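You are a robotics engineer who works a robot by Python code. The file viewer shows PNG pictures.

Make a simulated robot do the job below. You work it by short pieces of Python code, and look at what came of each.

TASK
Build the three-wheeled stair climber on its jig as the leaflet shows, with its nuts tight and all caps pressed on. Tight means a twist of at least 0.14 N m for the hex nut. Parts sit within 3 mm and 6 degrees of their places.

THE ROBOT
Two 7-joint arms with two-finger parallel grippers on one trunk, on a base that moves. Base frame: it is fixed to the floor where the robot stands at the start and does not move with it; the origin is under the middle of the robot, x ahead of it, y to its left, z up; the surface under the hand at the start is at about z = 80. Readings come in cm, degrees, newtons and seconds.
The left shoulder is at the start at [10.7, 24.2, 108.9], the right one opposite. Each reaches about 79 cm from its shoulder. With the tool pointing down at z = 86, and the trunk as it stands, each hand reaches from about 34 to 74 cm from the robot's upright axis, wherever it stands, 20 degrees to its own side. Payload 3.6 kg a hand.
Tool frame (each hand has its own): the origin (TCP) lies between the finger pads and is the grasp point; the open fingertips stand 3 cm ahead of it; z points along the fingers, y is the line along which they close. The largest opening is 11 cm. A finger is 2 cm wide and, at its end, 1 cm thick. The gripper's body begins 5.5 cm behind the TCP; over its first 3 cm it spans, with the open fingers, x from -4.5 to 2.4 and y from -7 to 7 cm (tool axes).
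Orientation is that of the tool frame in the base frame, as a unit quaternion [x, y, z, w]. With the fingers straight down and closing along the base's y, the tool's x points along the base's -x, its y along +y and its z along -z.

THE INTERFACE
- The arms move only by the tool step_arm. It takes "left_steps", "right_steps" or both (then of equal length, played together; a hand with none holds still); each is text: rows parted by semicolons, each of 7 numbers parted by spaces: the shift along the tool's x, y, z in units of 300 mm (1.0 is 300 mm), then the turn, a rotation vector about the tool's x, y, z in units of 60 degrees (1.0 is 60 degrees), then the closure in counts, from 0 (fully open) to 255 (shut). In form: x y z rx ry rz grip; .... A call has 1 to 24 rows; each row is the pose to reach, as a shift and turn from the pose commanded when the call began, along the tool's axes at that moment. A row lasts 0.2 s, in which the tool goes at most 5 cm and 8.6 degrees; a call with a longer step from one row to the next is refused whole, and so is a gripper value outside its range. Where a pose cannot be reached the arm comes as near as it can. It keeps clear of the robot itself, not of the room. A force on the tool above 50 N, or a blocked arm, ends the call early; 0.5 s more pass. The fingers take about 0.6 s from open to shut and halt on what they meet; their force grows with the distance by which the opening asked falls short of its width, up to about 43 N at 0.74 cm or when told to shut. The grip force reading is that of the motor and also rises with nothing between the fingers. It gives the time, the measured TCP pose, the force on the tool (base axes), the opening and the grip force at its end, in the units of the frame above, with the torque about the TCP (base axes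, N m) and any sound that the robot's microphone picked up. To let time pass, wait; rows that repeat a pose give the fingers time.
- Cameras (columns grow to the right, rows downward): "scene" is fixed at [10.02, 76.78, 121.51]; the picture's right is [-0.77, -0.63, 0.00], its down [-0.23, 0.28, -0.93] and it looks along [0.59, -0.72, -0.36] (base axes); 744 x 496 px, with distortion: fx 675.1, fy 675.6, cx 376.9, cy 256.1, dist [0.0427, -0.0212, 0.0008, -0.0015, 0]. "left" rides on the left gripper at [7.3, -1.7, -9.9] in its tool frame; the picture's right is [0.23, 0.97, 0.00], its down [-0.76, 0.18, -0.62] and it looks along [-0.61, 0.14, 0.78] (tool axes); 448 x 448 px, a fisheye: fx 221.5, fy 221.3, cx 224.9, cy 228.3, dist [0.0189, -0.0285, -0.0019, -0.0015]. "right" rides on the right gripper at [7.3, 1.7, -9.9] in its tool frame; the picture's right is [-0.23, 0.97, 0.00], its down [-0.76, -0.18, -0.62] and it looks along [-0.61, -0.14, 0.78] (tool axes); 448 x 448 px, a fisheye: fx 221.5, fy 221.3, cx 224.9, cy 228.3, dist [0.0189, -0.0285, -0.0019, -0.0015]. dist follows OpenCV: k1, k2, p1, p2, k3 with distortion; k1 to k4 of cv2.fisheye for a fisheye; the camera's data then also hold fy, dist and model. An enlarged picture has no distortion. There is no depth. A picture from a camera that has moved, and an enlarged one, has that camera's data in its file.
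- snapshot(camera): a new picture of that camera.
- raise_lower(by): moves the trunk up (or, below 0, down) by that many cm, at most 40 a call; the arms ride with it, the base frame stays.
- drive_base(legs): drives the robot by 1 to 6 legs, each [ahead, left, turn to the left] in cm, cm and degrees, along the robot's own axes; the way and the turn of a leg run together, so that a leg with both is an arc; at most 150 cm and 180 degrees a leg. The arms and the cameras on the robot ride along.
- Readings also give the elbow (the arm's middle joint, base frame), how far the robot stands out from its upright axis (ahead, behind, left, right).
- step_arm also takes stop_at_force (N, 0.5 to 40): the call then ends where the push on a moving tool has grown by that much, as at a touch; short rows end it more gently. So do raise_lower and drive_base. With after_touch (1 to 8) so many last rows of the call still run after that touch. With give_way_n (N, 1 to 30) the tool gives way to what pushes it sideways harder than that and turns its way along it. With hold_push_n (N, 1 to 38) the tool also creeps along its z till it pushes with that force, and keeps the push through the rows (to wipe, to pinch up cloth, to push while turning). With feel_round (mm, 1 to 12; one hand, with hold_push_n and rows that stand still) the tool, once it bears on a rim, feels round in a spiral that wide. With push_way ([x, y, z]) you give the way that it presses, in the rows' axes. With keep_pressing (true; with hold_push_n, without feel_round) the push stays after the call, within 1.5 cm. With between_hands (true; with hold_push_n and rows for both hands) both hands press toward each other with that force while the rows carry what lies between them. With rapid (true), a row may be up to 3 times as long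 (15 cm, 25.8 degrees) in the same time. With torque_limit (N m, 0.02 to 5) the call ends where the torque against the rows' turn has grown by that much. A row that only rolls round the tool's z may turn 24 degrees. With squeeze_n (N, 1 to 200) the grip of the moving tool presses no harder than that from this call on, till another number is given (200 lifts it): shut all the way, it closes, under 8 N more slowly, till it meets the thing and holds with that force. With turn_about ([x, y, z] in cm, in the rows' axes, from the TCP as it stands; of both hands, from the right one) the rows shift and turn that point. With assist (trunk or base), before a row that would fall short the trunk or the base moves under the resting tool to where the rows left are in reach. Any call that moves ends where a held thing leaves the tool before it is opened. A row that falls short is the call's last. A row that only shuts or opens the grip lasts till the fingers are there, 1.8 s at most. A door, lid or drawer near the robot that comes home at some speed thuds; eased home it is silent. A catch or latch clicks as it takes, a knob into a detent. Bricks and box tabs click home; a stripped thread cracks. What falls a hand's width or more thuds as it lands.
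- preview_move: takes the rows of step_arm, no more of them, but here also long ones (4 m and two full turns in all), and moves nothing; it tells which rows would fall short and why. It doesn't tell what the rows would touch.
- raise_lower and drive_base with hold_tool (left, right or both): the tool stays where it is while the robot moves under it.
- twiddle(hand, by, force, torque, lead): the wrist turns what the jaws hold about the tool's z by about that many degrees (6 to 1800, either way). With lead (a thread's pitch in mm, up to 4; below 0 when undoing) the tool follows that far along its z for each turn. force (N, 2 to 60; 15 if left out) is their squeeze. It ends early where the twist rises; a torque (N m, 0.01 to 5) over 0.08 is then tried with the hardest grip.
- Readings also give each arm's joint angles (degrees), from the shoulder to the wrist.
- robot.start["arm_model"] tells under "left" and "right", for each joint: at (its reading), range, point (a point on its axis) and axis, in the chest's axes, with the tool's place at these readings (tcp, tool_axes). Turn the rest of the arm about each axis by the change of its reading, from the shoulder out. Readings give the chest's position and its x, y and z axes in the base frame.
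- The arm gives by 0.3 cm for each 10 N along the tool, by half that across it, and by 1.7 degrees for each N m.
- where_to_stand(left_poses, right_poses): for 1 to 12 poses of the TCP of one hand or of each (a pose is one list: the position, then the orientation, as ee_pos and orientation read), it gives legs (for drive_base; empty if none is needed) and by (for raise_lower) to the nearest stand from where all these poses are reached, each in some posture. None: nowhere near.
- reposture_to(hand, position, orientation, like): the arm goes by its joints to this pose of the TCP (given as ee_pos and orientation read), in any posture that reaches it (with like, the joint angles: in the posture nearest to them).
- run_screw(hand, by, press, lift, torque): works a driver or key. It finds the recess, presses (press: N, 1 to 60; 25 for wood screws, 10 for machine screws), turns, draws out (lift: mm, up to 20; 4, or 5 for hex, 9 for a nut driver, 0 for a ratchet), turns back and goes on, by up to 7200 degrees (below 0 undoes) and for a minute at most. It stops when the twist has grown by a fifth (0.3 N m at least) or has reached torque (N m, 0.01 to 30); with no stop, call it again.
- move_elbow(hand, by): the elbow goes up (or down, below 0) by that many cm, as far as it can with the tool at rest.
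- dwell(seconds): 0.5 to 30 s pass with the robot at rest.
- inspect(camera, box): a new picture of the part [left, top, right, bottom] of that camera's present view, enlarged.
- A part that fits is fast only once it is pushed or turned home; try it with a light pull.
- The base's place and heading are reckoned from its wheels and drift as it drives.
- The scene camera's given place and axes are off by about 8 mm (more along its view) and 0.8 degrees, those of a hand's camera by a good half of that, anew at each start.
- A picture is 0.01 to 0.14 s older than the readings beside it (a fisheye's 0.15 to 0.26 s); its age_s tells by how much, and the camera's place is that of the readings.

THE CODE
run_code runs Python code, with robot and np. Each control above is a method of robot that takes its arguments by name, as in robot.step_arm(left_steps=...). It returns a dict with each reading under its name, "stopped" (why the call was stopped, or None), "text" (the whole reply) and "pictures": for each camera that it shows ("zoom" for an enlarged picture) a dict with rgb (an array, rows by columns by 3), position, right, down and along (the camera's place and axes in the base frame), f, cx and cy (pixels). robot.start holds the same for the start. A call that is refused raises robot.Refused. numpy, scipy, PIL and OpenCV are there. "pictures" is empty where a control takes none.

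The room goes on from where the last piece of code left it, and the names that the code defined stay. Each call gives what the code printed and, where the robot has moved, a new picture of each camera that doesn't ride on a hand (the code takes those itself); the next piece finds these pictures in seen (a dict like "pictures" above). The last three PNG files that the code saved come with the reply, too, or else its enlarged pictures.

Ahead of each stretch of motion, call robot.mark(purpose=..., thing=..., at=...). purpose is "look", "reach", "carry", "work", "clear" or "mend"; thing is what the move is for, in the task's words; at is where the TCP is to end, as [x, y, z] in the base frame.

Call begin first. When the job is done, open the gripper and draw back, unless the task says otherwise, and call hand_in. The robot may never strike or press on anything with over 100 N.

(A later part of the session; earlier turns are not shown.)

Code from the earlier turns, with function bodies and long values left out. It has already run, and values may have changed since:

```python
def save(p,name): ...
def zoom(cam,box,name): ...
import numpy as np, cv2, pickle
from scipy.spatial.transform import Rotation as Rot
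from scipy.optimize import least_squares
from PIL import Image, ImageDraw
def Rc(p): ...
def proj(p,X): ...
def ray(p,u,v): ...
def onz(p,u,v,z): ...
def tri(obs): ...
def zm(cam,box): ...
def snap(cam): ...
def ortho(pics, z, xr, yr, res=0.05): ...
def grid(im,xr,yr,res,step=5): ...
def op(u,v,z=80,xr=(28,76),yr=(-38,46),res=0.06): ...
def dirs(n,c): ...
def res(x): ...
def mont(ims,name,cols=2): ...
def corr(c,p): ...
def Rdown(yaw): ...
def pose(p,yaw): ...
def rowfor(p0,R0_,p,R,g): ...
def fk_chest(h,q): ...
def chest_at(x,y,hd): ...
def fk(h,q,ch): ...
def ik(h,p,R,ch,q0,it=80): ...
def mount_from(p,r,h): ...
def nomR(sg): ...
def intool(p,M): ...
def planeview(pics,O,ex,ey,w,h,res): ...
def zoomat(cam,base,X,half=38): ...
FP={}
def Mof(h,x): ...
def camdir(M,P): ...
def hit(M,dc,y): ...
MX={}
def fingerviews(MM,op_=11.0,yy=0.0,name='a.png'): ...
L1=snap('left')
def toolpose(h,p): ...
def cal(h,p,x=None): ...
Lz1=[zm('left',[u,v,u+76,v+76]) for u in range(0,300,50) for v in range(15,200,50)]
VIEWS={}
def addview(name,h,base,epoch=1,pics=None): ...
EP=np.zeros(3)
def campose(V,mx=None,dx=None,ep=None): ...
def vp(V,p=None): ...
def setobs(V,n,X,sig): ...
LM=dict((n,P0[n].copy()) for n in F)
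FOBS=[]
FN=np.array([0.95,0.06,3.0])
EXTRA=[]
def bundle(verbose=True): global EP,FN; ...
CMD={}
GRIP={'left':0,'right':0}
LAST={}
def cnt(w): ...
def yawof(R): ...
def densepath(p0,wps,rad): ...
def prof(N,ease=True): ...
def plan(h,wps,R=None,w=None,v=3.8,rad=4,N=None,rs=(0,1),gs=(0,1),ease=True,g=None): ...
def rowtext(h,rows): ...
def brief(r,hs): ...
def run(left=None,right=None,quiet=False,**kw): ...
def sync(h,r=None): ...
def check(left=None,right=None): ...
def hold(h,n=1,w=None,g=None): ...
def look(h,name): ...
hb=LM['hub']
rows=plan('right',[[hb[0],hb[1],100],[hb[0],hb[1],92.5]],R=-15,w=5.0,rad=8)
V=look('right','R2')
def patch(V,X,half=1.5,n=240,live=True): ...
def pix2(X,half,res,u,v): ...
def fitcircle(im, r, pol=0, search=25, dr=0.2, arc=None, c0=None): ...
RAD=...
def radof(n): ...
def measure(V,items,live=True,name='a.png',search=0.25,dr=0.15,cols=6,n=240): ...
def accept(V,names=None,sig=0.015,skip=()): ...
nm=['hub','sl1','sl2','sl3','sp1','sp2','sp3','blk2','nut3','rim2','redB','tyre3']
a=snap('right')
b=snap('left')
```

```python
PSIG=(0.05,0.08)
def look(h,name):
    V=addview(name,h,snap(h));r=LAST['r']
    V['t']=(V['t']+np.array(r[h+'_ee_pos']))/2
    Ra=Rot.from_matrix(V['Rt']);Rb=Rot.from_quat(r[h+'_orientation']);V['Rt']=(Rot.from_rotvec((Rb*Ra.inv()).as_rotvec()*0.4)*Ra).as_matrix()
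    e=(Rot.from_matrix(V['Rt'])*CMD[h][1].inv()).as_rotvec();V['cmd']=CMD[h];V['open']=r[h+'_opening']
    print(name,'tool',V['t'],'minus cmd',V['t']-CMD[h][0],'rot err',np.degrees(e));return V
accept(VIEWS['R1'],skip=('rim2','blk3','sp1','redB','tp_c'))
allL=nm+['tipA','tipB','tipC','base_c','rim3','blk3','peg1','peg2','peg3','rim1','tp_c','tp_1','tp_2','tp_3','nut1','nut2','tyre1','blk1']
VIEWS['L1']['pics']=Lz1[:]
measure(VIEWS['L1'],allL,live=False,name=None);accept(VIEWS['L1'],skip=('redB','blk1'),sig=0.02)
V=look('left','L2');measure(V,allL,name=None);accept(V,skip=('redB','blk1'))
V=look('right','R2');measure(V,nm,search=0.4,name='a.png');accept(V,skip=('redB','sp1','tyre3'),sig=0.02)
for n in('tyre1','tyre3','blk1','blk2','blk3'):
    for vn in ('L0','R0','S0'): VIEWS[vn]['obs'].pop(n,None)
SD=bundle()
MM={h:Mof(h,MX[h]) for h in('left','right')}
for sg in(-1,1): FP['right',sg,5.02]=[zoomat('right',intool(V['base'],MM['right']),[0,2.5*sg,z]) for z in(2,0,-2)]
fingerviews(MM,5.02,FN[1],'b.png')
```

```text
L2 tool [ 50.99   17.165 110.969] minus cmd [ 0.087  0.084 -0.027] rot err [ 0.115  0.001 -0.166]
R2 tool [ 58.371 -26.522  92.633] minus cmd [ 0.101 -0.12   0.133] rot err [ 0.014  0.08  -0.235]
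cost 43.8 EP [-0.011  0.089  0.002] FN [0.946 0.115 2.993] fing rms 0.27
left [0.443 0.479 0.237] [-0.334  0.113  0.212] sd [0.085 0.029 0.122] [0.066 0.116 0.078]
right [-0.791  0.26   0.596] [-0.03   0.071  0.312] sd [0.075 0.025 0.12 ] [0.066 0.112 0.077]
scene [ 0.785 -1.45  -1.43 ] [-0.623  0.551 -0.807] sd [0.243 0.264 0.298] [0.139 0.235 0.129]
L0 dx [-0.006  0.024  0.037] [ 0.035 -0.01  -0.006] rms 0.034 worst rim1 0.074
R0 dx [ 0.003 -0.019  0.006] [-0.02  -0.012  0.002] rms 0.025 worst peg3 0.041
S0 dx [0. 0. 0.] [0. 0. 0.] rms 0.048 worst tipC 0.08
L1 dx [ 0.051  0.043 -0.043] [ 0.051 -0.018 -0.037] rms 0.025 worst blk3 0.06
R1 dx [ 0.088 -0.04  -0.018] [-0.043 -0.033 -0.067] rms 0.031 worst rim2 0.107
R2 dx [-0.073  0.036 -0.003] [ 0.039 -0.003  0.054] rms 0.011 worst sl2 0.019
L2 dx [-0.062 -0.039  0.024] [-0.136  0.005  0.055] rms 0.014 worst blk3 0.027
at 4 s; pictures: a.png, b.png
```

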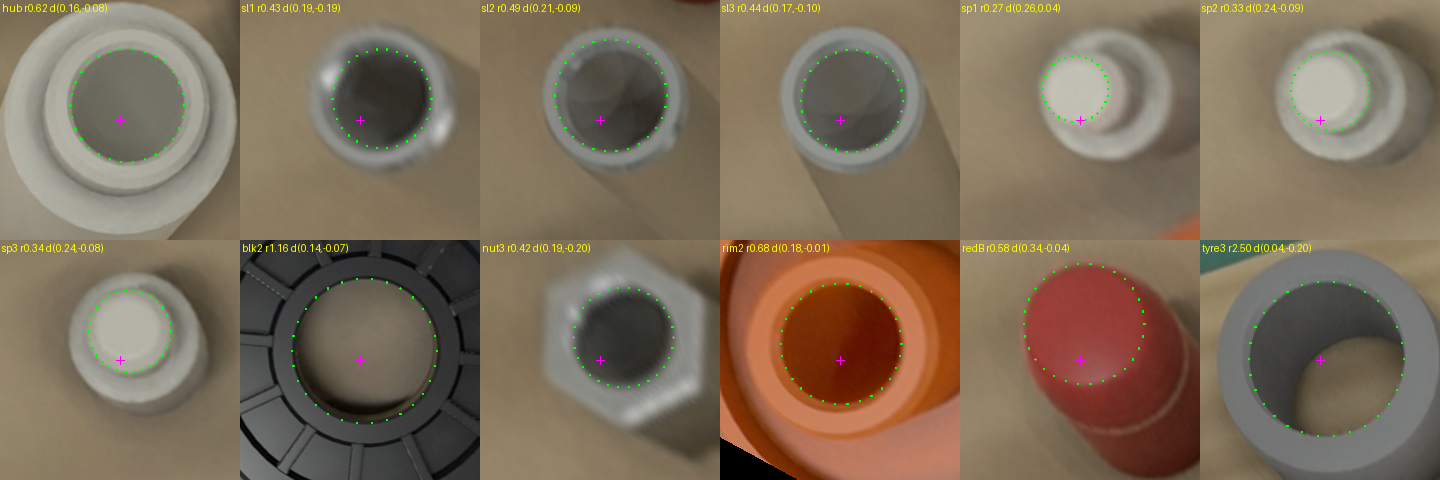

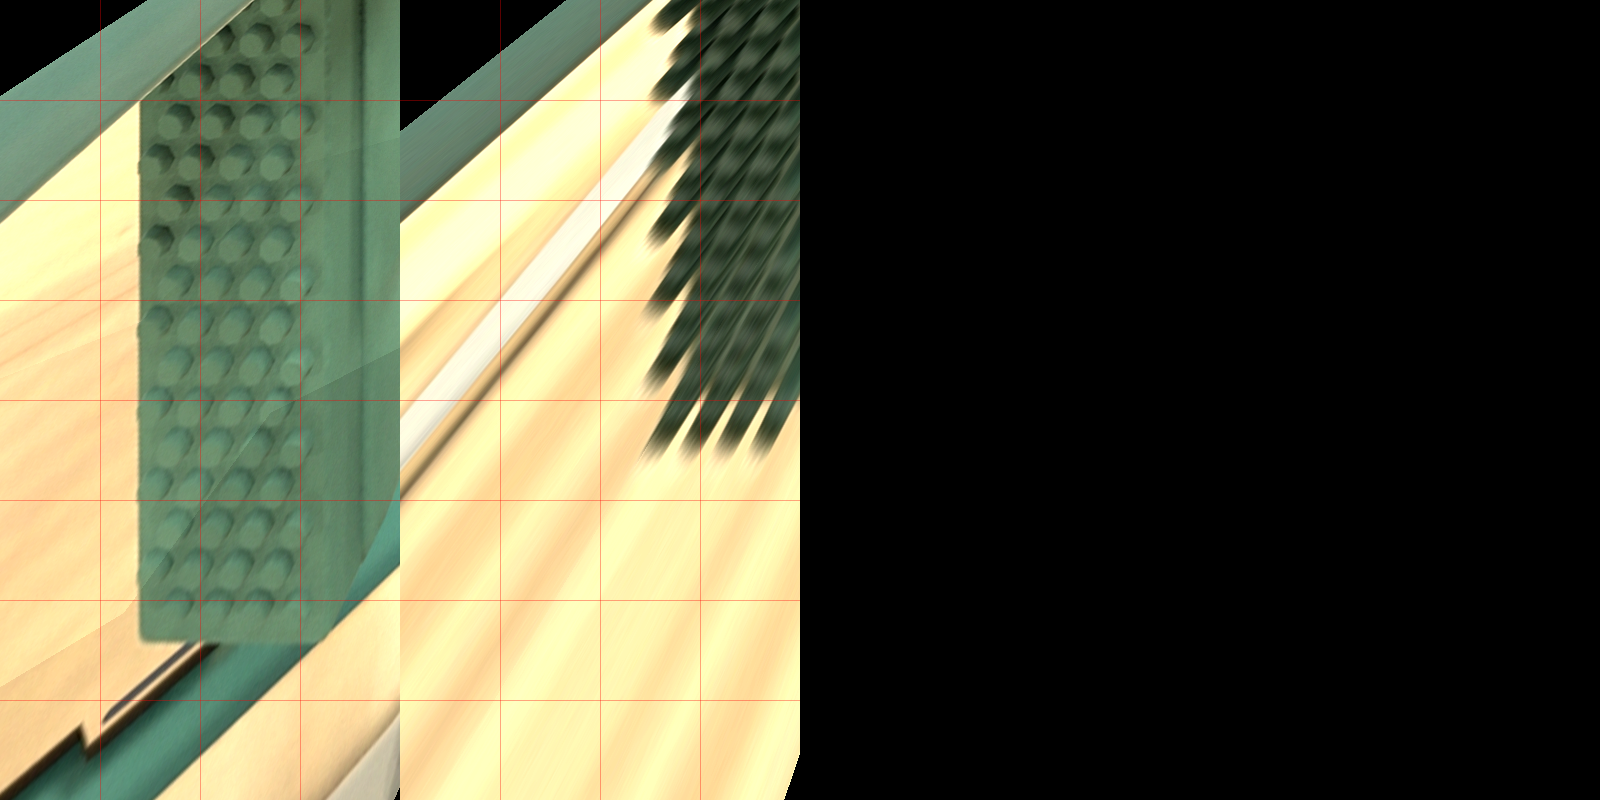

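```python
import inspect as _i
def addf(h,sg,o_,yy,M,d):
    for k in d:
        for u,v in d[k]: FOBS.append((h,sg,o_,k,camdir(M,[-2+u*.01,(o_/2+yy)*sg,-4+v*.01])))
addf('right',-1,5.02,FN[1],MM['right'],dict(far=[(140,120),(139,620)],tip=[(150,641),(320,641)]))
FPRI=(np.array([0.98,0.2,3.0]),np.array([.04,.2,.04]))
def bundle(verbose=True,last=8):
    global EP,FN
    vn=[v for v in VIEWS if VIEWS[v]['obs']];ln=[n for n in LM if any(n in VIEWS[v]['obs'] for v in vn)]
    li={n:i for i,n in enumerate(ln)};nv=len(vn)
    x0=np.r_[MX['left'],MX['right'],MX['scene'],EP,FN,np.concatenate([VIEWS[v]['dx'] for v in vn]),np.concatenate([LM[n] for n in ln])]
    pre={v:(np.array([li[n] for n in VIEWS[v]['obs']]),np.array([o[0] for o in VIEWS[v]['obs'].values()]),np.array([o[1] for o in VIEWS[v]['obs'].values()])) for v in vn}
    L0_=np.array([LM[n] for n in ln])
    def f(x,split=False):
        mx={'left':x[:6],'right':x[6:12],'scene':x[12:18]};ep=x[18:21];fn=x[21:24];P=x[24+6*nv:].reshape(-1,3)
        r=[x[:3]/.5,x[3:6]/.008,x[6:9]/.5,x[9:12]/.008,x[12:15]/.8,x[15:18]/.014,ep/np.array([1,1,.02]),(fn-FPRI[0])/FPRI[1],((P-L0_)/5).ravel()]
        Ms={h:Mof(h,mx[h]) for h in('left','right')};fr=[]
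        for h,sg,o_,k,dc in FOBS:
            X=hit(Ms[h],dc,(o_/2+fn[1])*sg);fr.append((X[0]+fn[0])/.03 if k=='far' else (X[2]-fn[2])/.05)
        r.append(np.array(fr));det={'fing':np.array(fr)}
        for i,v in enumerate(vn):
            V=VIEWS[v];dx=x[24+6*i:30+6*i];o,R=campose(V,mx[V['h']],dx,ep)
            r+=[dx[:3]/PSIG[0],dx[3:]/np.radians(PSIG[1])]
            idx,D,sg=pre[v];c=(P[idx]-o)@R.T;dist=np.linalg.norm(c,axis=1,keepdims=True)
            e=np.cross(D,c/dist);r.append((e/sg[:,None]).ravel());det[v]=np.linalg.norm(e,axis=1)*dist[:,0]
        for fx in EXTRA: r.append(np.atleast_1d(fx(lambda n:P[li[n]])))
        return det if split else np.concatenate(r)
    o=least_squares(f,x0,loss='soft_l1',f_scale=2.0,x_scale='jac',max_nfev=25);x=o.x
    MX['left'],MX['right'],MX['scene']=x[:6],x[6:12],x[12:18];EP=x[18:21];FN=x[21:24]
    for i,v in enumerate(vn):VIEWS[v]['dx']=x[24+6*i:30+6*i]
    for n in ln:LM[n]=x[24+6*nv:].reshape(-1,3)[li[n]].copy()
    cov=np.linalg.pinv(o.jac.T@o.jac);sd=np.sqrt(np.diag(cov));det=f(x,True)
    if verbose:
        print('cost',round(o.cost,1),'EP',EP,'FN',FN,'fing rms',np.sqrt(np.mean(det['fing']**2)).round(2))
        for k,h in enumerate(('left','right','scene')):print(h,MX[h][:3],np.degrees(MX[h][3:]),'sd',sd[6*k:6*k+3],np.degrees(sd[6*k+3:6*k+6]))
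        for v in vn[-last:]:
            k=np.argmax(det[v]);print(v,'dx',VIEWS[v]['dx'][:3],np.degrees(VIEWS[v]['dx'][3:]),'rms %.3f'%np.sqrt(np.mean(det[v]**2)),'worst',list(VIEWS[v]['obs'])[k],det[v][k].round(3))
    return {n:sd[24+6*nv:].reshape(-1,3)[li[n]] for n in ln}
SD=bundle()
for n in ['hub','sl1','sl2','sl3','tipA','tipB','tipC','base_c','tp_c','nut3']: print(n,LM[n],SD[n])
MM={h:Mof(h,MX[h]) for h in('left','right')}
fingerviews(MM,5.02,FN[1],'b.png');fingerviews(MM,11.0,FN[1],'a.png')
```

```text
cost 53.5 EP [ 0.082 -0.04   0.002] FN [1.004 0.519 3.006] fing rms 0.54
left [ 1.021  0.344 -0.642] [-0.441  0.014  0.085] sd [0.067 0.03  0.087] [0.08  0.136 0.089]
right [-0.307  0.373 -0.245] [-0.113 -0.002  0.215] sd [0.066 0.025 0.091] [0.073 0.126 0.088]
scene [ 0.368 -2.137 -0.436] [-0.501  0.517 -0.701] sd [0.244 0.264 0.275] [0.142 0.239 0.133]
L0 dx [-0.009  0.018  0.027] [ 0.057  0.003 -0.012] rms 0.034 worst rim1 0.072
R0 dx [ 0.008 -0.013 -0.022] [-0.017 -0.001 -0.002] rms 0.026 worst peg3 0.042
S0 dx [ 0. -0. -0.] [-0. -0.  0.] rms 0.048 worst tipC 0.085
L1 dx [ 0.056  0.077 -0.042] [ 0.076 -0.023 -0.033] rms 0.025 worst blk3 0.059
R1 dx [ 0.12   0.006 -0.069] [-0.013 -0.04  -0.044] rms 0.031 worst rim2 0.105
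R2 dx [-0.111 -0.072  0.083] [ 0.055 -0.002  0.066] rms 0.012 worst sl1 0.017
L2 dx [-0.058 -0.008  0.026] [-0.107 -0.002  0.059] rms 0.014 worst blk3 0.027
hub [ 57.82  -26.24   87.521] [0.098 0.056 0.138]
sl1 [59.058 -9.681 86.745] [0.094 0.044 0.123]
sl2 [ 60.46  -13.897  86.803] [0.095 0.044 0.124]
sl3 [ 61.863 -18.119  86.795] [0.098 0.047 0.127]
tipA [54.811  1.924 90.242] [0.087 0.043 0.118]
tipB [47.793 -6.045 90.231] [0.081 0.044 0.117]
tipC [44.399  4.014 90.191] [0.08  0.047 0.12 ]
base_c [49.037 -0.01  84.029] [0.09  0.048 0.128]
tp_c [59.388 27.953 83.128] [0.12  0.087 0.16 ]
nut3 [62.637 -3.088 83.485] [0.103 0.048 0.13 ]
at 4 s; pictures: b.png, a.png
```

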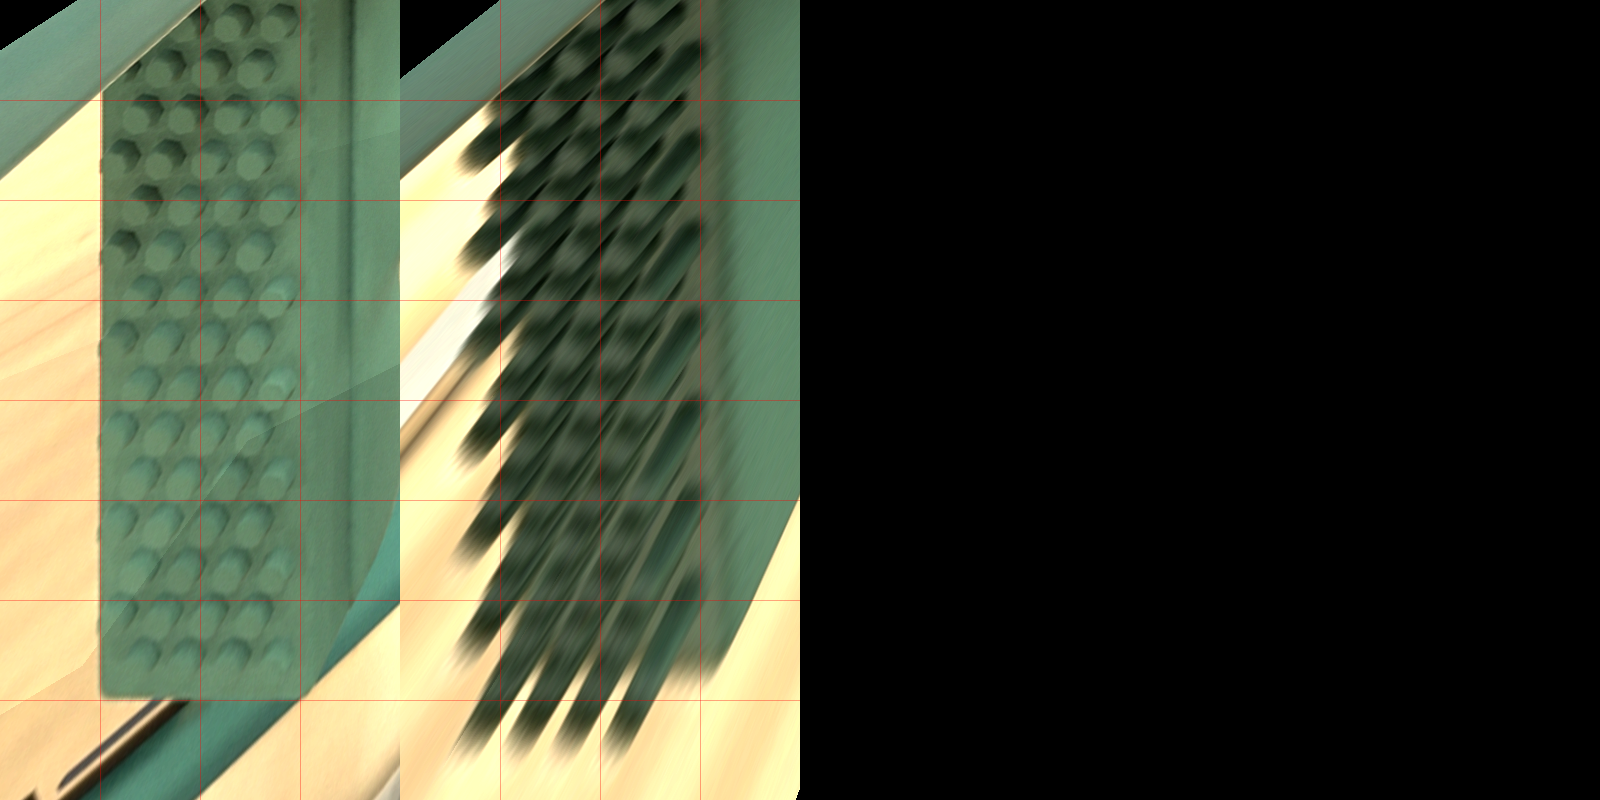

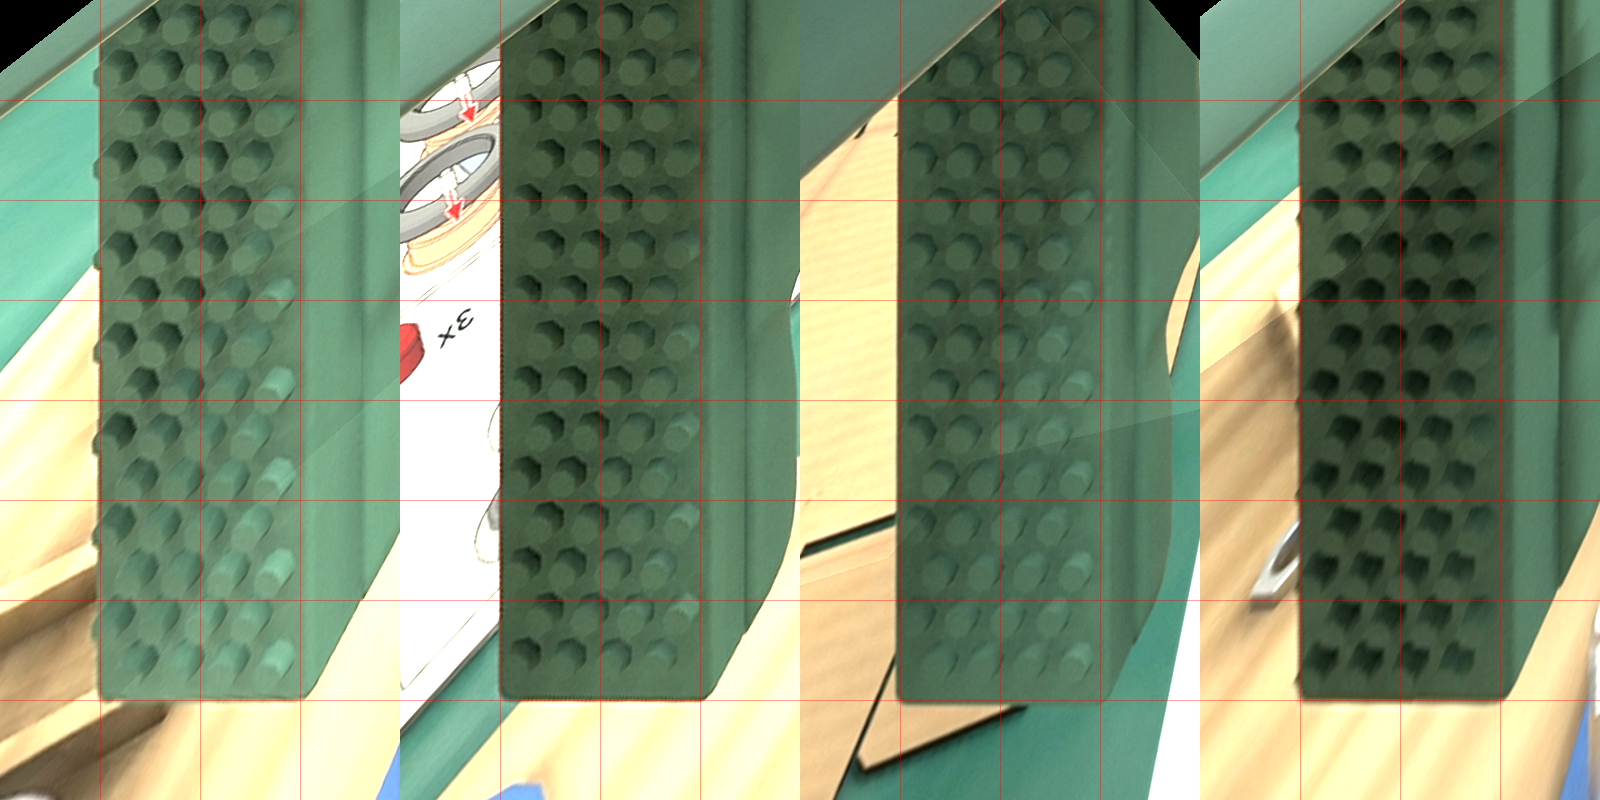

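```python
def tp_(V):
    return V['t']+V['dx'][:3],Rot.from_rotvec(V['dx'][3:]).as_matrix()@V['Rt']
def drawpts(V,p,segs,scale=2,col=(255,0,0)):
    I=Image.fromarray(p['rgb']).resize((p['rgb'].shape[1]*scale,p['rgb'].shape[0]*scale),Image.LANCZOS);d=ImageDraw.Draw(I);q=vp(V,p)
    for sgm in segs:
        uv=(proj(q,sgm)+0.5)*scale-0.5
        d.line([tuple(x) for x in uv],fill=col)
    return I
def circ(c,r,n=40):
    a=np.linspace(0,2*np.pi,n);return np.array(c)+r*np.c_[np.cos(a),np.sin(a),0*a]
def fingersegs(V,gap):
    t,R=tp_(V);out=[]
    for sg in(-1,1):
        P=np.array([[-1,0,0],[-1,0,3],[1,0,3],[1,0,0]],float);P[:,1]=sg*gap/2;out.append(t+P@R.T)
        P=np.array([[-1,0,3],[-1,1,3],[1,1,3],[1,0,3]],float);P[:,1]=sg*(gap/2+P[:,1]);out.append(t+P@R.T)
    return out
S=VIEWS['S0']
p1=zm('scene',[470,165,594,248]);p2=zm('scene',[360,60,484,143])
drawpts(S,p1,fingersegs(VIEWS['R2'],5.02)+[circ(LM['hub'],0.62)]).save('a.png')
drawpts(S,p2,fingersegs(VIEWS['L2'],11)).save('b.png')
```

```text
at 4 s; pictures: a.png, b.png
```

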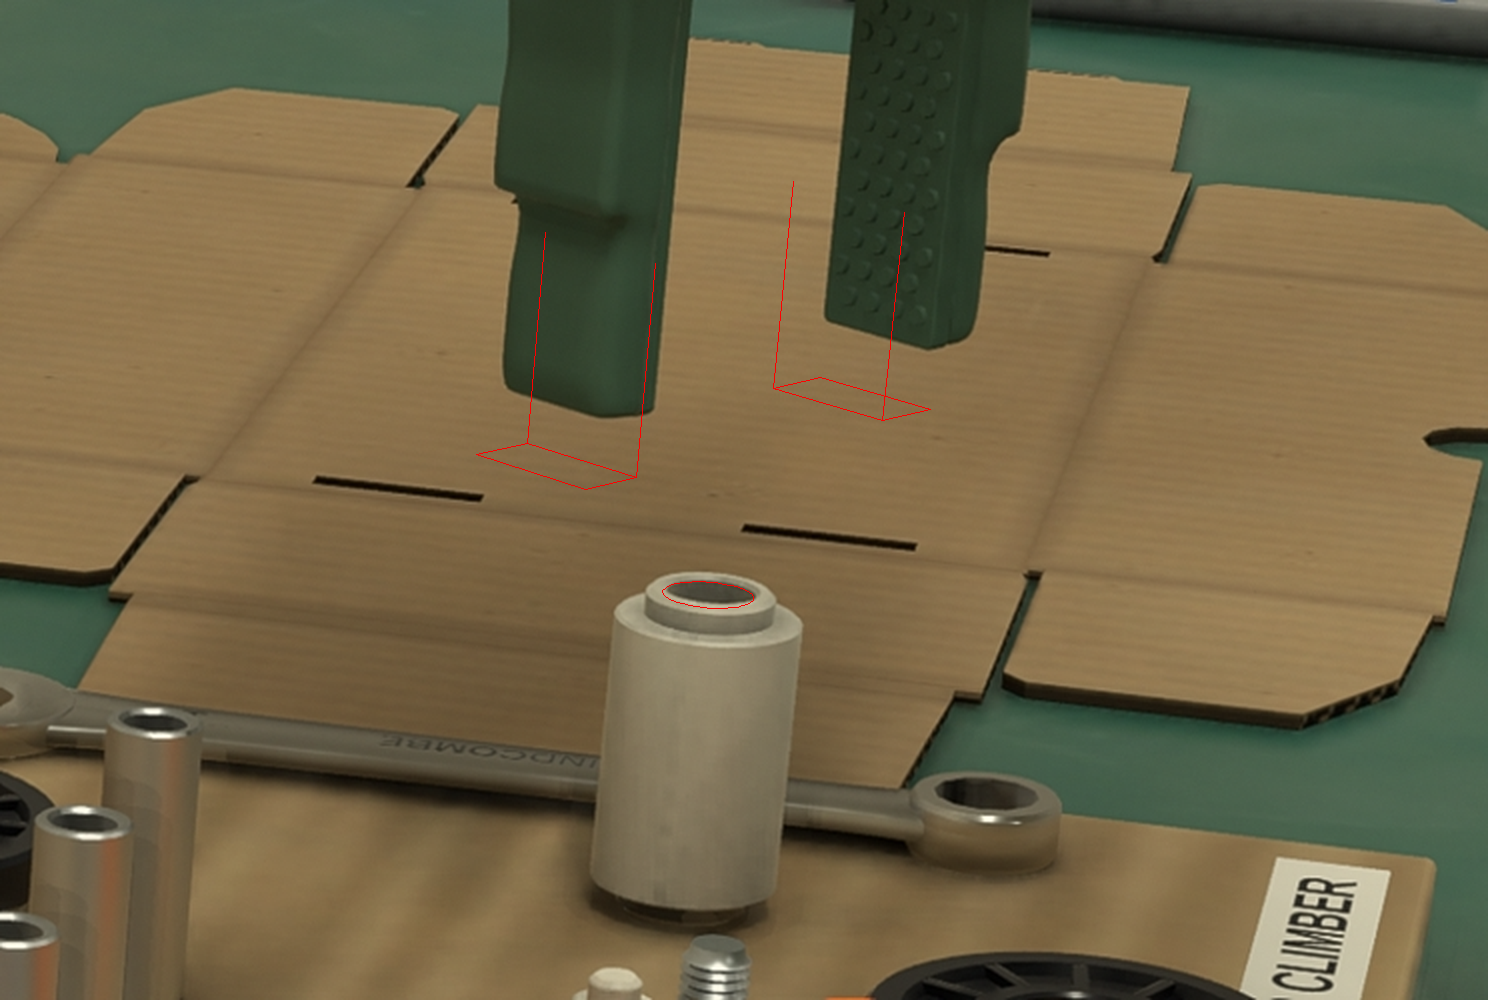

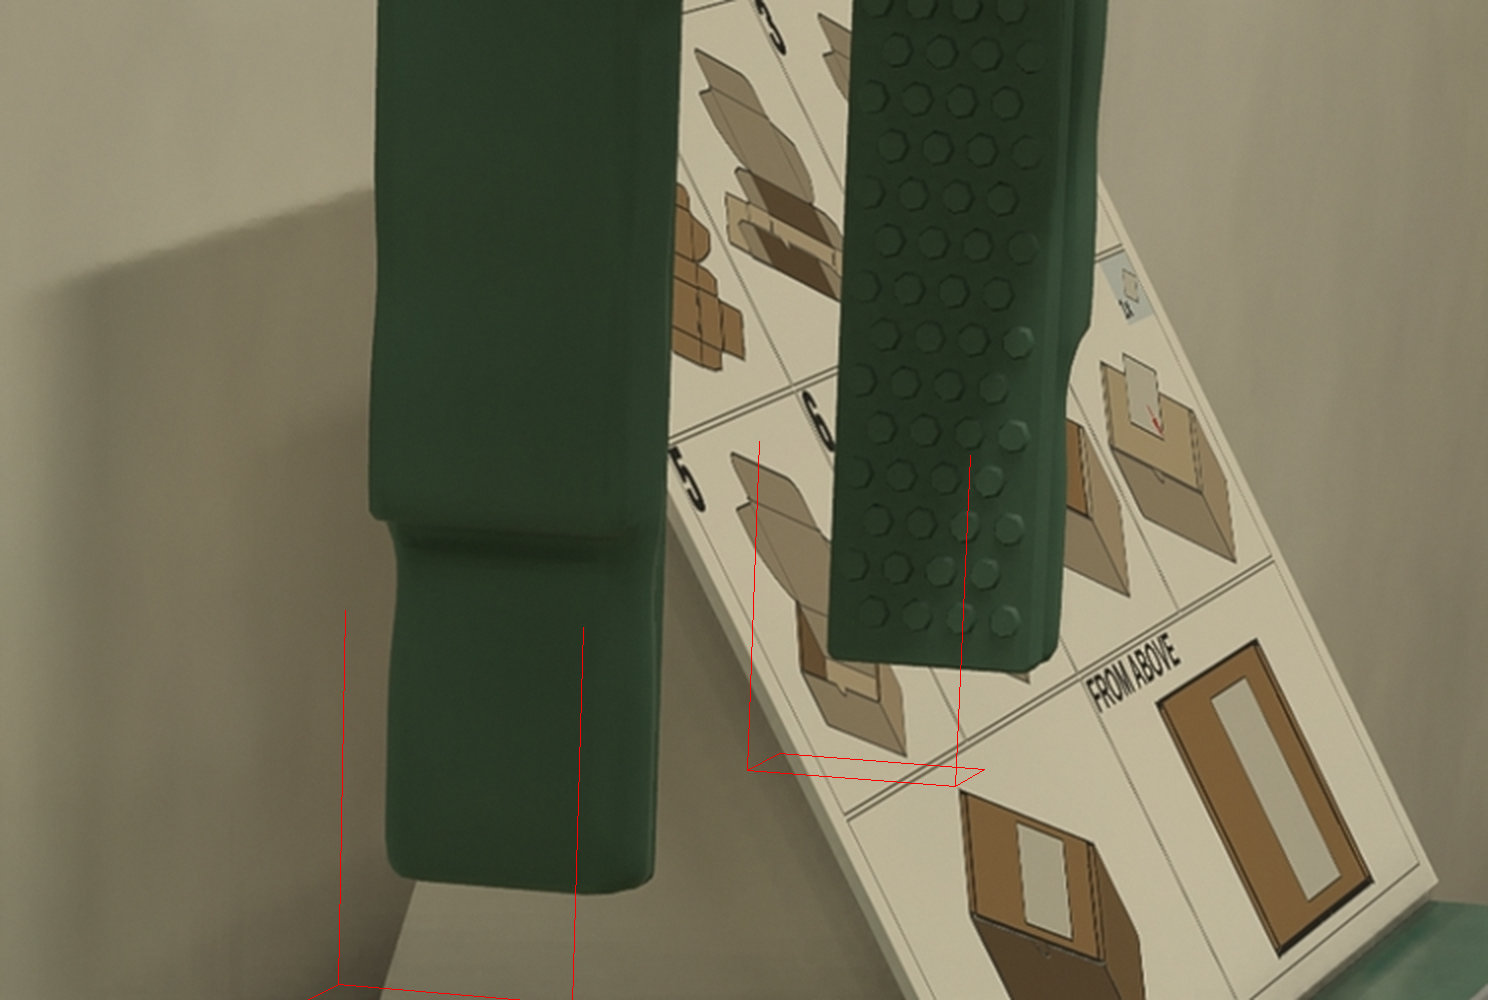

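```python
def pdir(p,u,v,sc=1):
    d=np.array([((u+.5)/sc-.5-p['cx'])/p['f'],((v+.5)/sc-.5-p['cy'])/p['f'],1]);return d/np.linalg.norm(d)
TOBS=[('R2',5.02,-1,-1,pdir(p1,824,322,2)),('R2',5.02,1,-1,pdir(p1,929,350,2)),('R2',5.02,1,1,pdir(p1,653,412,2)),
      ('L2',11.0,-1,-1,pdir(p2,827,659,2)),('L2',11.0,1,-1,pdir(p2,1030,673,2)),('L2',11.0,1,1,pdir(p2,654,885,2))]
FN=np.array([0.95,0.1,3.0,0.3]);FPRI=(np.array([0.96,0.1,3.0,0.2]),np.array([.03,.2,.03,.3]))
def bundle(verbose=True,last=8):
    global EP,FN
    vn=[v for v in VIEWS if VIEWS[v]['obs']];ln=[n for n in LM if any(n in VIEWS[v]['obs'] for v in vn)]
    li={n:i for i,n in enumerate(ln)};nv=len(vn);B=25
    x0=np.r_[MX['left'],MX['right'],MX['scene'],EP,FN,np.concatenate([VIEWS[v]['dx'] for v in vn]),np.concatenate([LM[n] for n in ln])]
    pre={v:(np.array([li[n] for n in VIEWS[v]['obs']]),np.array([o[0] for o in VIEWS[v]['obs'].values()]),np.array([o[1] for o in VIEWS[v]['obs'].values()])) for v in vn}
    L0_=np.array([LM[n] for n in ln])
    def f(x,split=False):
        mx={'left':x[:6],'right':x[6:12],'scene':x[12:18]};ep=x[18:21];fn=x[21:25];P=x[B+6*nv:].reshape(-1,3)
        r=[x[:3]/.5,x[3:6]/.008,x[6:9]/.5,x[9:12]/.008,x[12:15]/.8,x[15:18]/.014,ep/np.array([1,1,.02]),(fn-FPRI[0])/FPRI[1],((P-L0_)/5).ravel()]
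        Ms={h:Mof(h,mx[h]) for h in('left','right')};fr=[];off=lambda o_:fn[1] if o_>10.9 else fn[3]
        for h,sg,o_,k,dc in FOBS:
            X=hit(Ms[h],dc,(o_/2+off(o_))*sg);fr.append((X[0]+fn[0])/.03 if k=='far' else (X[2]-fn[2])/.05)
        r.append(np.array(fr));det={'fing':np.array(fr)}
        so,sR=campose(VIEWS['S0'],mx['scene'],np.zeros(6),ep);tr=[]
        for v,o_,sx,sg,dc in TOBS:
            V=VIEWS[v];i=vn.index(v);dx=x[B+6*i:B+6+6*i]
            X=V['t']+dx[:3]+Rot.from_rotvec(dx[3:]).apply(V['Rt']@np.array([sx*fn[0],sg*(o_/2+off(o_)),fn[2]]))
            tr.append(np.cross(dc,sR@(X-so))/0.05)
        r+=tr;det['tobs']=np.array(tr)*0.05
        for i,v in enumerate(vn):
            V=VIEWS[v];dx=x[B+6*i:B+6+6*i];o,R=campose(V,mx[V['h']],dx,ep)
            r+=[dx[:3]/PSIG[0],dx[3:]/np.radians(PSIG[1])]
            idx,D,sg=pre[v];c=(P[idx]-o)@R.T;dist=np.linalg.norm(c,axis=1,keepdims=True)
            e=np.cross(D,c/dist);r.append((e/sg[:,None]).ravel());det[v]=np.linalg.norm(e,axis=1)*dist[:,0]
        for fx in EXTRA: r.append(np.atleast_1d(fx(lambda n:P[li[n]])))
        return det if split else np.concatenate(r)
    o=least_squares(f,x0,loss='soft_l1',f_scale=2.0,x_scale='jac',max_nfev=25);x=o.x
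    MX['left'],MX['right'],MX['scene']=x[:6],x[6:12],x[12:18];EP=x[18:21];FN=x[21:25]
    for i,v in enumerate(vn):VIEWS[v]['dx']=x[B+6*i:B+6+6*i]
    for n in ln:LM[n]=x[B+6*nv:].reshape(-1,3)[li[n]].copy()
    cov=np.linalg.pinv(o.jac.T@o.jac);sd=np.sqrt(np.diag(cov));det=f(x,True)
    if verbose:
        print('cost',round(o.cost,1),'EP',EP,'FN',FN,'fing rms',np.sqrt(np.mean(det['fing']**2)).round(2),'tobs',np.linalg.norm(det['tobs'],axis=1))
        for k,h in enumerate(('left','right','scene')):print(h,MX[h][:3],np.degrees(MX[h][3:]),'sd',sd[6*k:6*k+3],np.degrees(sd[6*k+3:6*k+6]))
        for v in vn[-last:]:
            k=np.argmax(det[v]);print(v,'dx',VIEWS[v]['dx'][:3],np.degrees(VIEWS[v]['dx'][3:]),'rms %.3f'%np.sqrt(np.mean(det[v]**2)),'worst',list(VIEWS[v]['obs'])[k],det[v][k].round(3))
    return {n:sd[B+6*nv:].reshape(-1,3)[li[n]] for n in ln}
SD=bundle()
sn=['hub','sl1','sl2','sl3','tipA','tipB','tipC','base_c','rim1','rim2','rim3','nut1','nut2','nut3','tp_c','tp_1','tp_2','tp_3','peg1','peg2','peg3','tyre1','tyre3']
measure(VIEWS['S0'],sn,name='a.png')
for n in ['hub','sl1','sl2','sl3','tipA','tipB','tipC','base_c','tp_c','nut3']: print(n,LM[n],SD[n])
```

```text
cost 46.0 EP [-0.026  0.108  0.002] FN [0.963 0.094 2.994 0.327] fing rms 0.23 tobs [0.019 0.019 0.023 0.021 0.021 0.032]
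left [0.402 0.487 0.292] [-0.327  0.068  0.222] sd [0.046 0.027 0.058] [0.077 0.129 0.083]
right [-0.829  0.257  0.655] [-0.02   0.032  0.331] sd [0.04  0.024 0.057] [0.07  0.122 0.083]
scene [ 0.842 -1.475 -1.362] [-0.533  0.584 -0.786] sd [0.189 0.191 0.153] [0.074 0.162 0.099]
L0 dx [-0.004  0.026  0.03 ] [ 0.044 -0.012 -0.003] rms 0.034 worst rim1 0.074
R0 dx [ 0.001 -0.021  0.009] [-0.011 -0.006  0.003] rms 0.025 worst peg3 0.041
S0 dx [-0.  0.  0.] [0. 0. 0.] rms 0.053 worst rim2 0.091
L1 dx [ 0.048  0.043 -0.047] [ 0.049 -0.017 -0.04 ] rms 0.025 worst blk3 0.06
R1 dx [ 0.083 -0.051 -0.007] [-0.043 -0.025 -0.064] rms 0.031 worst rim2 0.108
R2 dx [-0.065  0.046  0.   ] [ 0.041 -0.007  0.05 ] rms 0.011 worst sl2 0.02
L2 dx [-0.066 -0.038  0.02 ] [-0.14   0.003  0.051] rms 0.014 worst blk3 0.027
hub [ 58.375 -26.43   86.377] [0.067 0.051 0.091]
sl1 [59.662 -9.719 85.562] [0.063 0.042 0.075]
sl2 [ 61.068 -13.977  85.625] [0.064 0.043 0.077]
sl3 [ 62.476 -18.244  85.622] [0.066 0.045 0.08 ]
tipA [55.411  2.005 89.051] [0.059 0.04  0.074]
tipB [48.311 -6.02  89.062] [0.056 0.041 0.072]
tipC [44.912  4.138 88.997] [0.057 0.042 0.076]
base_c [49.578  0.052 82.791] [0.065 0.044 0.081]
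tp_c [60.083 28.228 81.822] [0.09  0.072 0.114]
nut3 [63.284 -3.084 82.266] [0.071 0.045 0.082]
at 4 s; pictures: a.png
```

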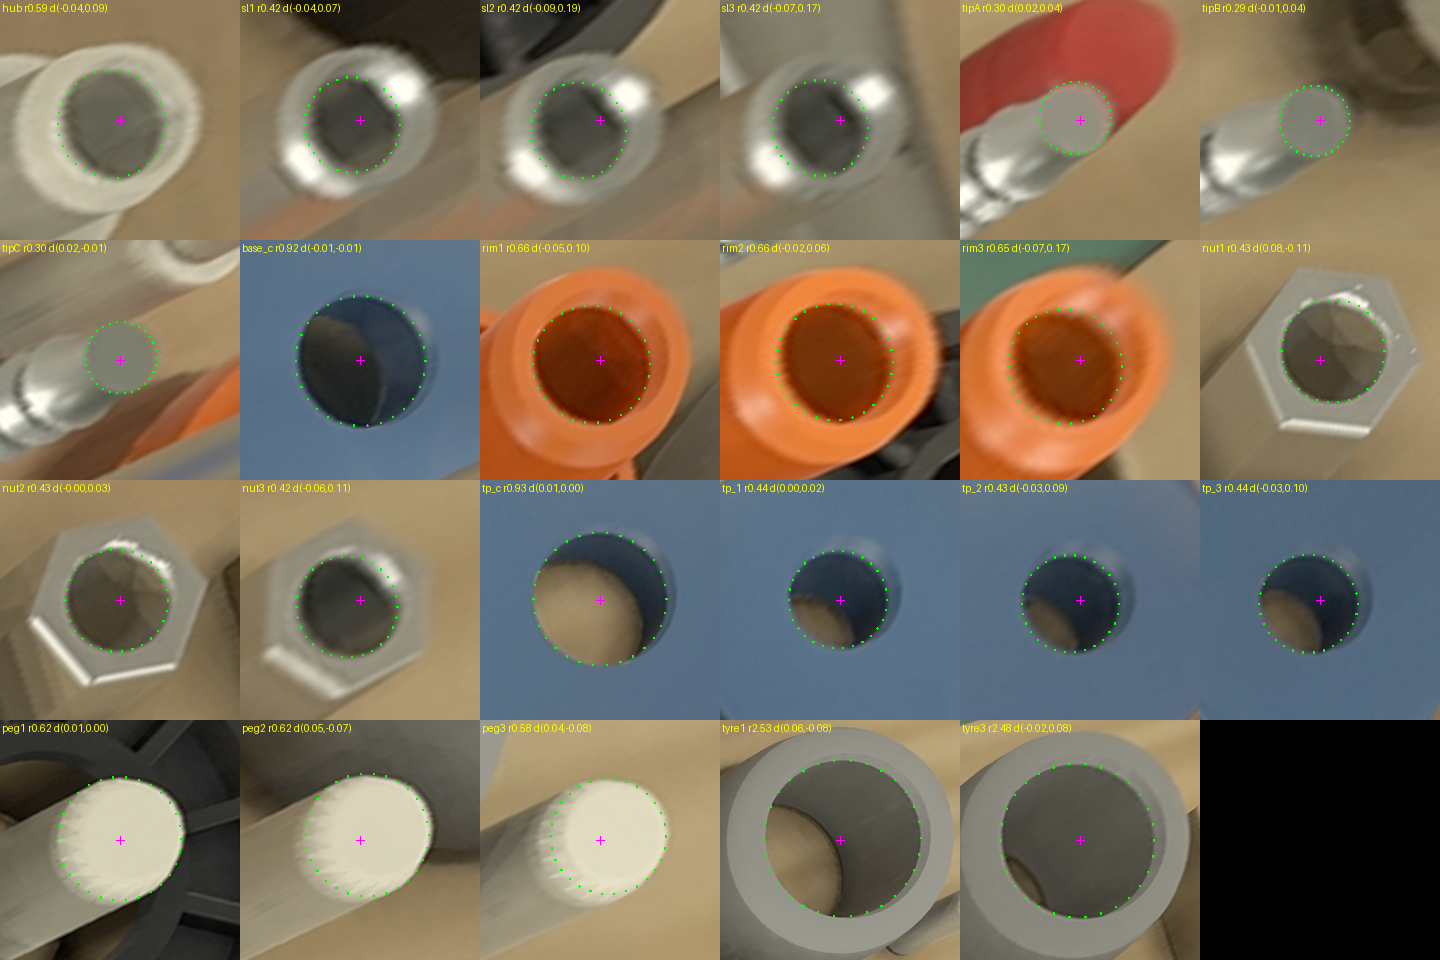

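```python
accept(VIEWS['S0'],skip=('peg1','peg2','peg3'),sig=0.01)
EXTRA[:]=[lambda P:np.array([P('tipA')[2]-P('tipB')[2],P('tipA')[2]-P('tipC')[2]])/0.02,
 lambda P:np.array([P('sl1')[2]-P('sl2')[2],P('sl1')[2]-P('sl3')[2]])/0.03,
 lambda P:((P('tipA')+P('tipB')+P('tipC'))[:2]/3-P('base_c')[:2])/0.02]
SD=bundle(last=0)
for n in LM: print(n,LM[n].round(2),end='; ')
print([np.linalg.norm((LM['tip'+k]-LM['base_c'])[:2]).round(3) for k in 'ABC'])
for h in CMD: CMD[h]=(CMD[h][0],Rot.from_euler('z',-0.15,degrees=True)*CMD[h][1])
def anchor(V): CMD[V['h']]=(tp_(V)[0].copy(),CMD[V['h']][1])
anchor(VIEWS['R2']);anchor(VIEWS['L2'])
hb=LM['hub']
robot.mark(purpose='reach',thing='hub',at=[hb[0],hb[1],86.6])
rows=plan('right',[[hb[0],hb[1],86.6]],w=4.0,v=2.2)
r=run(right=rows)
r=run(right=hold('right',1,g=255),squeeze_n=25)
```

```text
cost 48.4 EP [-0.021  0.109  0.002] FN [0.966 0.088 2.996 0.324] fing rms 0.16 tobs [0.02  0.022 0.024 0.007 0.019 0.041]
left [0.379 0.478 0.296] [-0.364  0.119  0.205] sd [0.038 0.025 0.048] [0.072 0.111 0.082]
right [-0.851  0.249  0.661] [-0.043  0.105  0.324] sd [0.033 0.023 0.048] [0.067 0.107 0.083]
scene [ 0.841 -1.526 -1.355] [-0.522  0.604 -0.774] sd [0.15  0.155 0.125] [0.064 0.113 0.094]
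L0 dx [-0.008  0.025  0.031] [ 0.044 -0.001 -0.005] rms 0.034 worst rim1 0.078
R0 dx [ 0.005 -0.02   0.017] [-0.004 -0.01  -0.001] rms 0.028 worst nut1 0.05
S0 dx [-0. -0. -0.] [-0. -0.  0.] rms 0.022 worst cornerFL 0.071
L1 dx [ 0.049  0.041 -0.048] [ 0.059 -0.012 -0.044] rms 0.025 worst blk3 0.059
R1 dx [ 0.104 -0.049  0.002] [-0.031 -0.014 -0.067] rms 0.036 worst nut1 0.109
R2 dx [-0.073  0.05  -0.018] [0.034 0.001 0.053] rms 0.013 worst sl2 0.027
L2 dx [-0.069 -0.042  0.017] [-0.127 -0.     0.049] rms 0.016 worst blk3 0.027
tp_c [60.05 28.24 81.83]; tp_1 [64.08 32.93 81.85]; tp_2 [62.09 22.39 81.86]; tp_3 [53.96 29.38 81.83]; base_c [49.55  0.06 82.79]; tipA [55.41  2.02 89.03]; tipB [48.31 -6.   89.04]; tipC [44.9   4.16 89.02]; sl1 [59.65 -9.71 85.54]; sl2 [ 61.07 -13.96  85.56]; sl3 [ 62.48 -18.24  85.55]; hub [ 58.38 -26.43  86.32]; rim1 [63.6  16.16 85.34]; rim2 [ 49.85 -13.92  85.36]; nut1 [54.48 36.01 82.09]; nut2 [51.21 23.37 82.13]; peg1 [35.48 26.41 82.97]; peg2 [38.07 18.64 82.96]; peg3 [40.68 10.87 83.  ]; cornerFL [29.26 29.55 81.35]; tyre1 [42.59 15.51 83.15]; blk2 [ 51.14 -23.7   82.36]; blk3 [ 68.46 -20.58  82.31]; blk1 [35.7  26.23 82.05]; rim3 [ 80.79 -20.49  85.44]; nut3 [63.27 -3.07 82.22]; tyre3 [73.47 -7.23 83.29]; sp1 [ 53.49 -11.8   82.65]; sp2 [ 54.91 -16.05  82.68]; sp3 [ 56.33 -20.29  82.7 ]; redA [57.92 13.48 82.67]; redB [ 64.77 -12.78  82.81]; redC [42.38 25.99 82.6 ]; [np.float64(6.174), np.float64(6.196), np.float64(6.193)]
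right pos [58.31, -26.54, 86.4] cmd [ 58.38 -26.43  86.6 ] F [-0.5, 0.5, 0.1] T [0.02, 0.01, 0.0] open 4.02 gf 0.1 q [ 104   67  -98  128 -126  101 -118]
t 5.8 stopped: None ["right joints allow a turn about the tool's z of: [320.0, -60.0]"]
right pos [58.46, -26.57, 86.53] cmd [ 58.38 -26.43  86.6 ] F [-0.3, 0.3, 0.5] T [0.0, 0.01, -0.01] open 2.45 gf 24.7 q [ 104   68  -98  129 -126  101 -118]
t 6.8 stopped: None ["right joints allow a turn about the tool's z of: [320.0, -60.0]"]
at 7 s; pictures: scene
```

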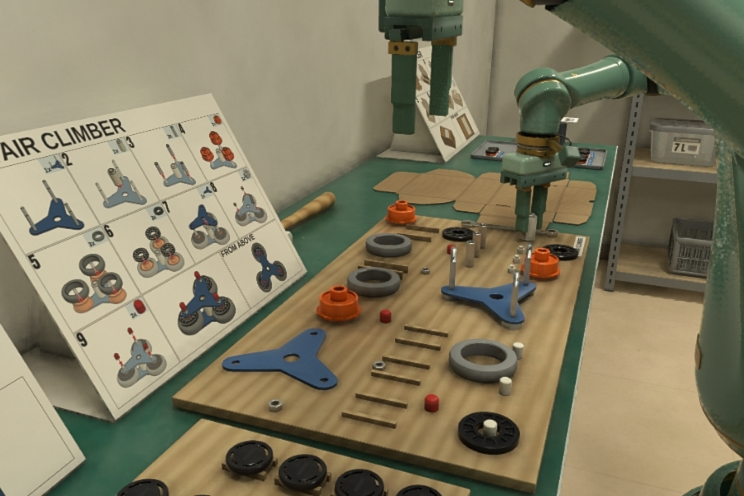

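```python
def locate(V,sig=None,ret=False):
    ns=list(V['obs']);P=np.array([LM[n] for n in ns]);D=np.array([V['obs'][n][0] for n in ns]);sg=np.array([V['obs'][n][1] for n in ns])*1.3
    def f(dx):
        o,R=campose(V,dx=dx);c=(P-o)@R.T;c/=np.linalg.norm(c,axis=1,keepdims=True)
        return np.r_[dx[:3]/PSIG[0],dx[3:]/np.radians(PSIG[1]),(np.cross(D,c)/sg[:,None]).ravel()]
    o=least_squares(f,np.zeros(6),loss='soft_l1',f_scale=2,x_scale=[.05]*3+[.001]*3);V['dx']=o.x
    oo,R=campose(V);e=np.linalg.norm(np.cross(D,(P-oo)@R.T),axis=1)
    print('located',tp_(V)[0],'dx',o.x[:3],np.degrees(o.x[3:]),'res',dict(zip(ns,e.round(3).tolist())))
def totool(V,X):
    t,R=tp_(V);return R.T@(np.array(X)-t)
def fromtool(V,x):
    t,R=tp_(V);return t+R@np.array(x,float)
V=look('right','R3')
measure(V,['hub','sl1','sl2','sl3','sp2','sp3','blk2','nut3'],name='a.png',search=0.3)
accept(V,skip=('hub',),sig=0.02);locate(V)
m=measure(V,['hub'],name=None);print('hub in tool',totool(V,m['hub']),m['hub']-LM['hub'])
Image.fromarray(V['base']['rgb']).resize((896,896),Image.LANCZOS).save('b.png')
```

```text
R3 tool [ 58.347 -26.57   86.489] minus cmd [-0.029 -0.139 -0.111] rot err [ 0.303  0.007 -0.054]
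located [ 58.311 -26.52   86.559] dx [-0.035  0.051  0.07 ] [ 0.031 -0.005  0.039] res {'sl2': 0.031, 'sl3': 0.007, 'sp2': 0.023, 'sp3': 0.009, 'blk2': 0.009}
hub in tool [-0.038  0.033  0.237] [-0.019 -0.065  0.   ]
at 7 s; pictures: a.png, b.png
```

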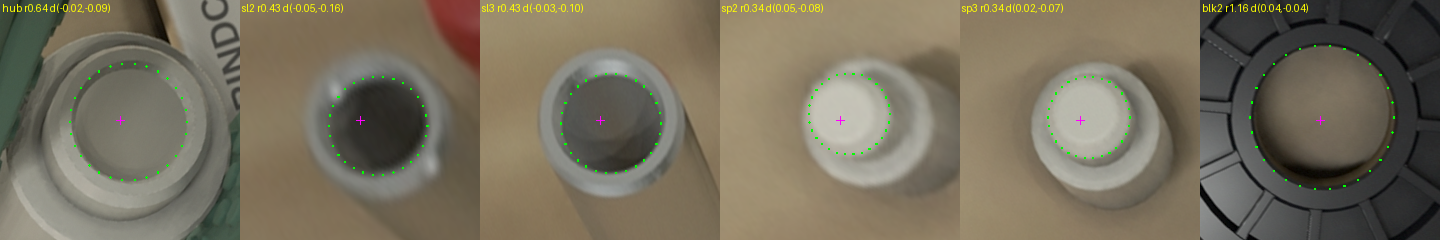

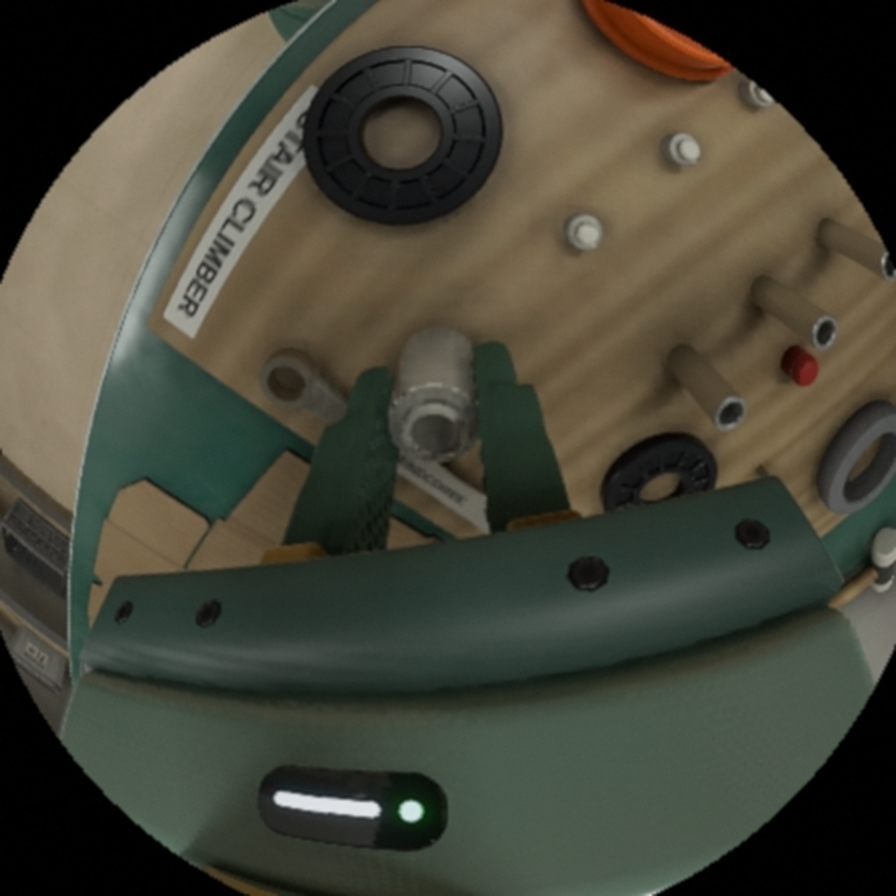

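```python
c=LM['base_c'];p=CMD['right'][0]
rows=plan('right',[[p[0],p[1],96.5],[c[0],c[1],97.5],[c[0],c[1],90.5]],R=17,rad=4.5,rs=(0.1,0.85))
print(len(rows));check(right=rows)
robot.mark(purpose='carry',thing='hub',at=[c[0],c[1],87.7])
r=run(right=rows)
```

```text
14
every row is in reach
right pos [49.44, 0.09, 90.42] cmd [49.55  0.06 90.5 ] F [-1.3, 0.4, -1.9] T [0.04, 0.02, 0.02] open 2.44 gf 24.3 q [ 109   14  -93  111 -119  104 -116]
t 10.2 stopped: None ["right joints allow a turn about the tool's z of: [310.0, -60.0]"]
at 10 s; pictures: scene
```

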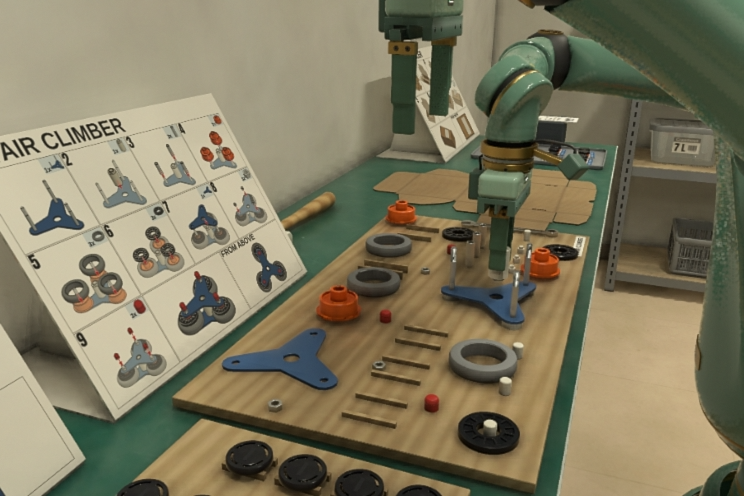

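```python
HUBT=np.array([-0.038,0.033,0.237])
V=look('right','R4')
measure(V,['tipA','tipB','tipC',('base_c',LM['base_c'],0.93,0,(20,130)),'sl1','sp1','nut3','peg3','rim2','tyre1',('hubh',fromtool(V,HUBT),0.62,1)],name='a.png',search=0.3)
Image.fromarray(V['base']['rgb']).resize((896,896),Image.LANCZOS).save('b.png')
```

```text
R4 tool [49.372  0.187 90.411] minus cmd [-0.181  0.122 -0.089] rot err [-0.134  0.168  0.234]
at 10 s; pictures: a.png, b.png
```

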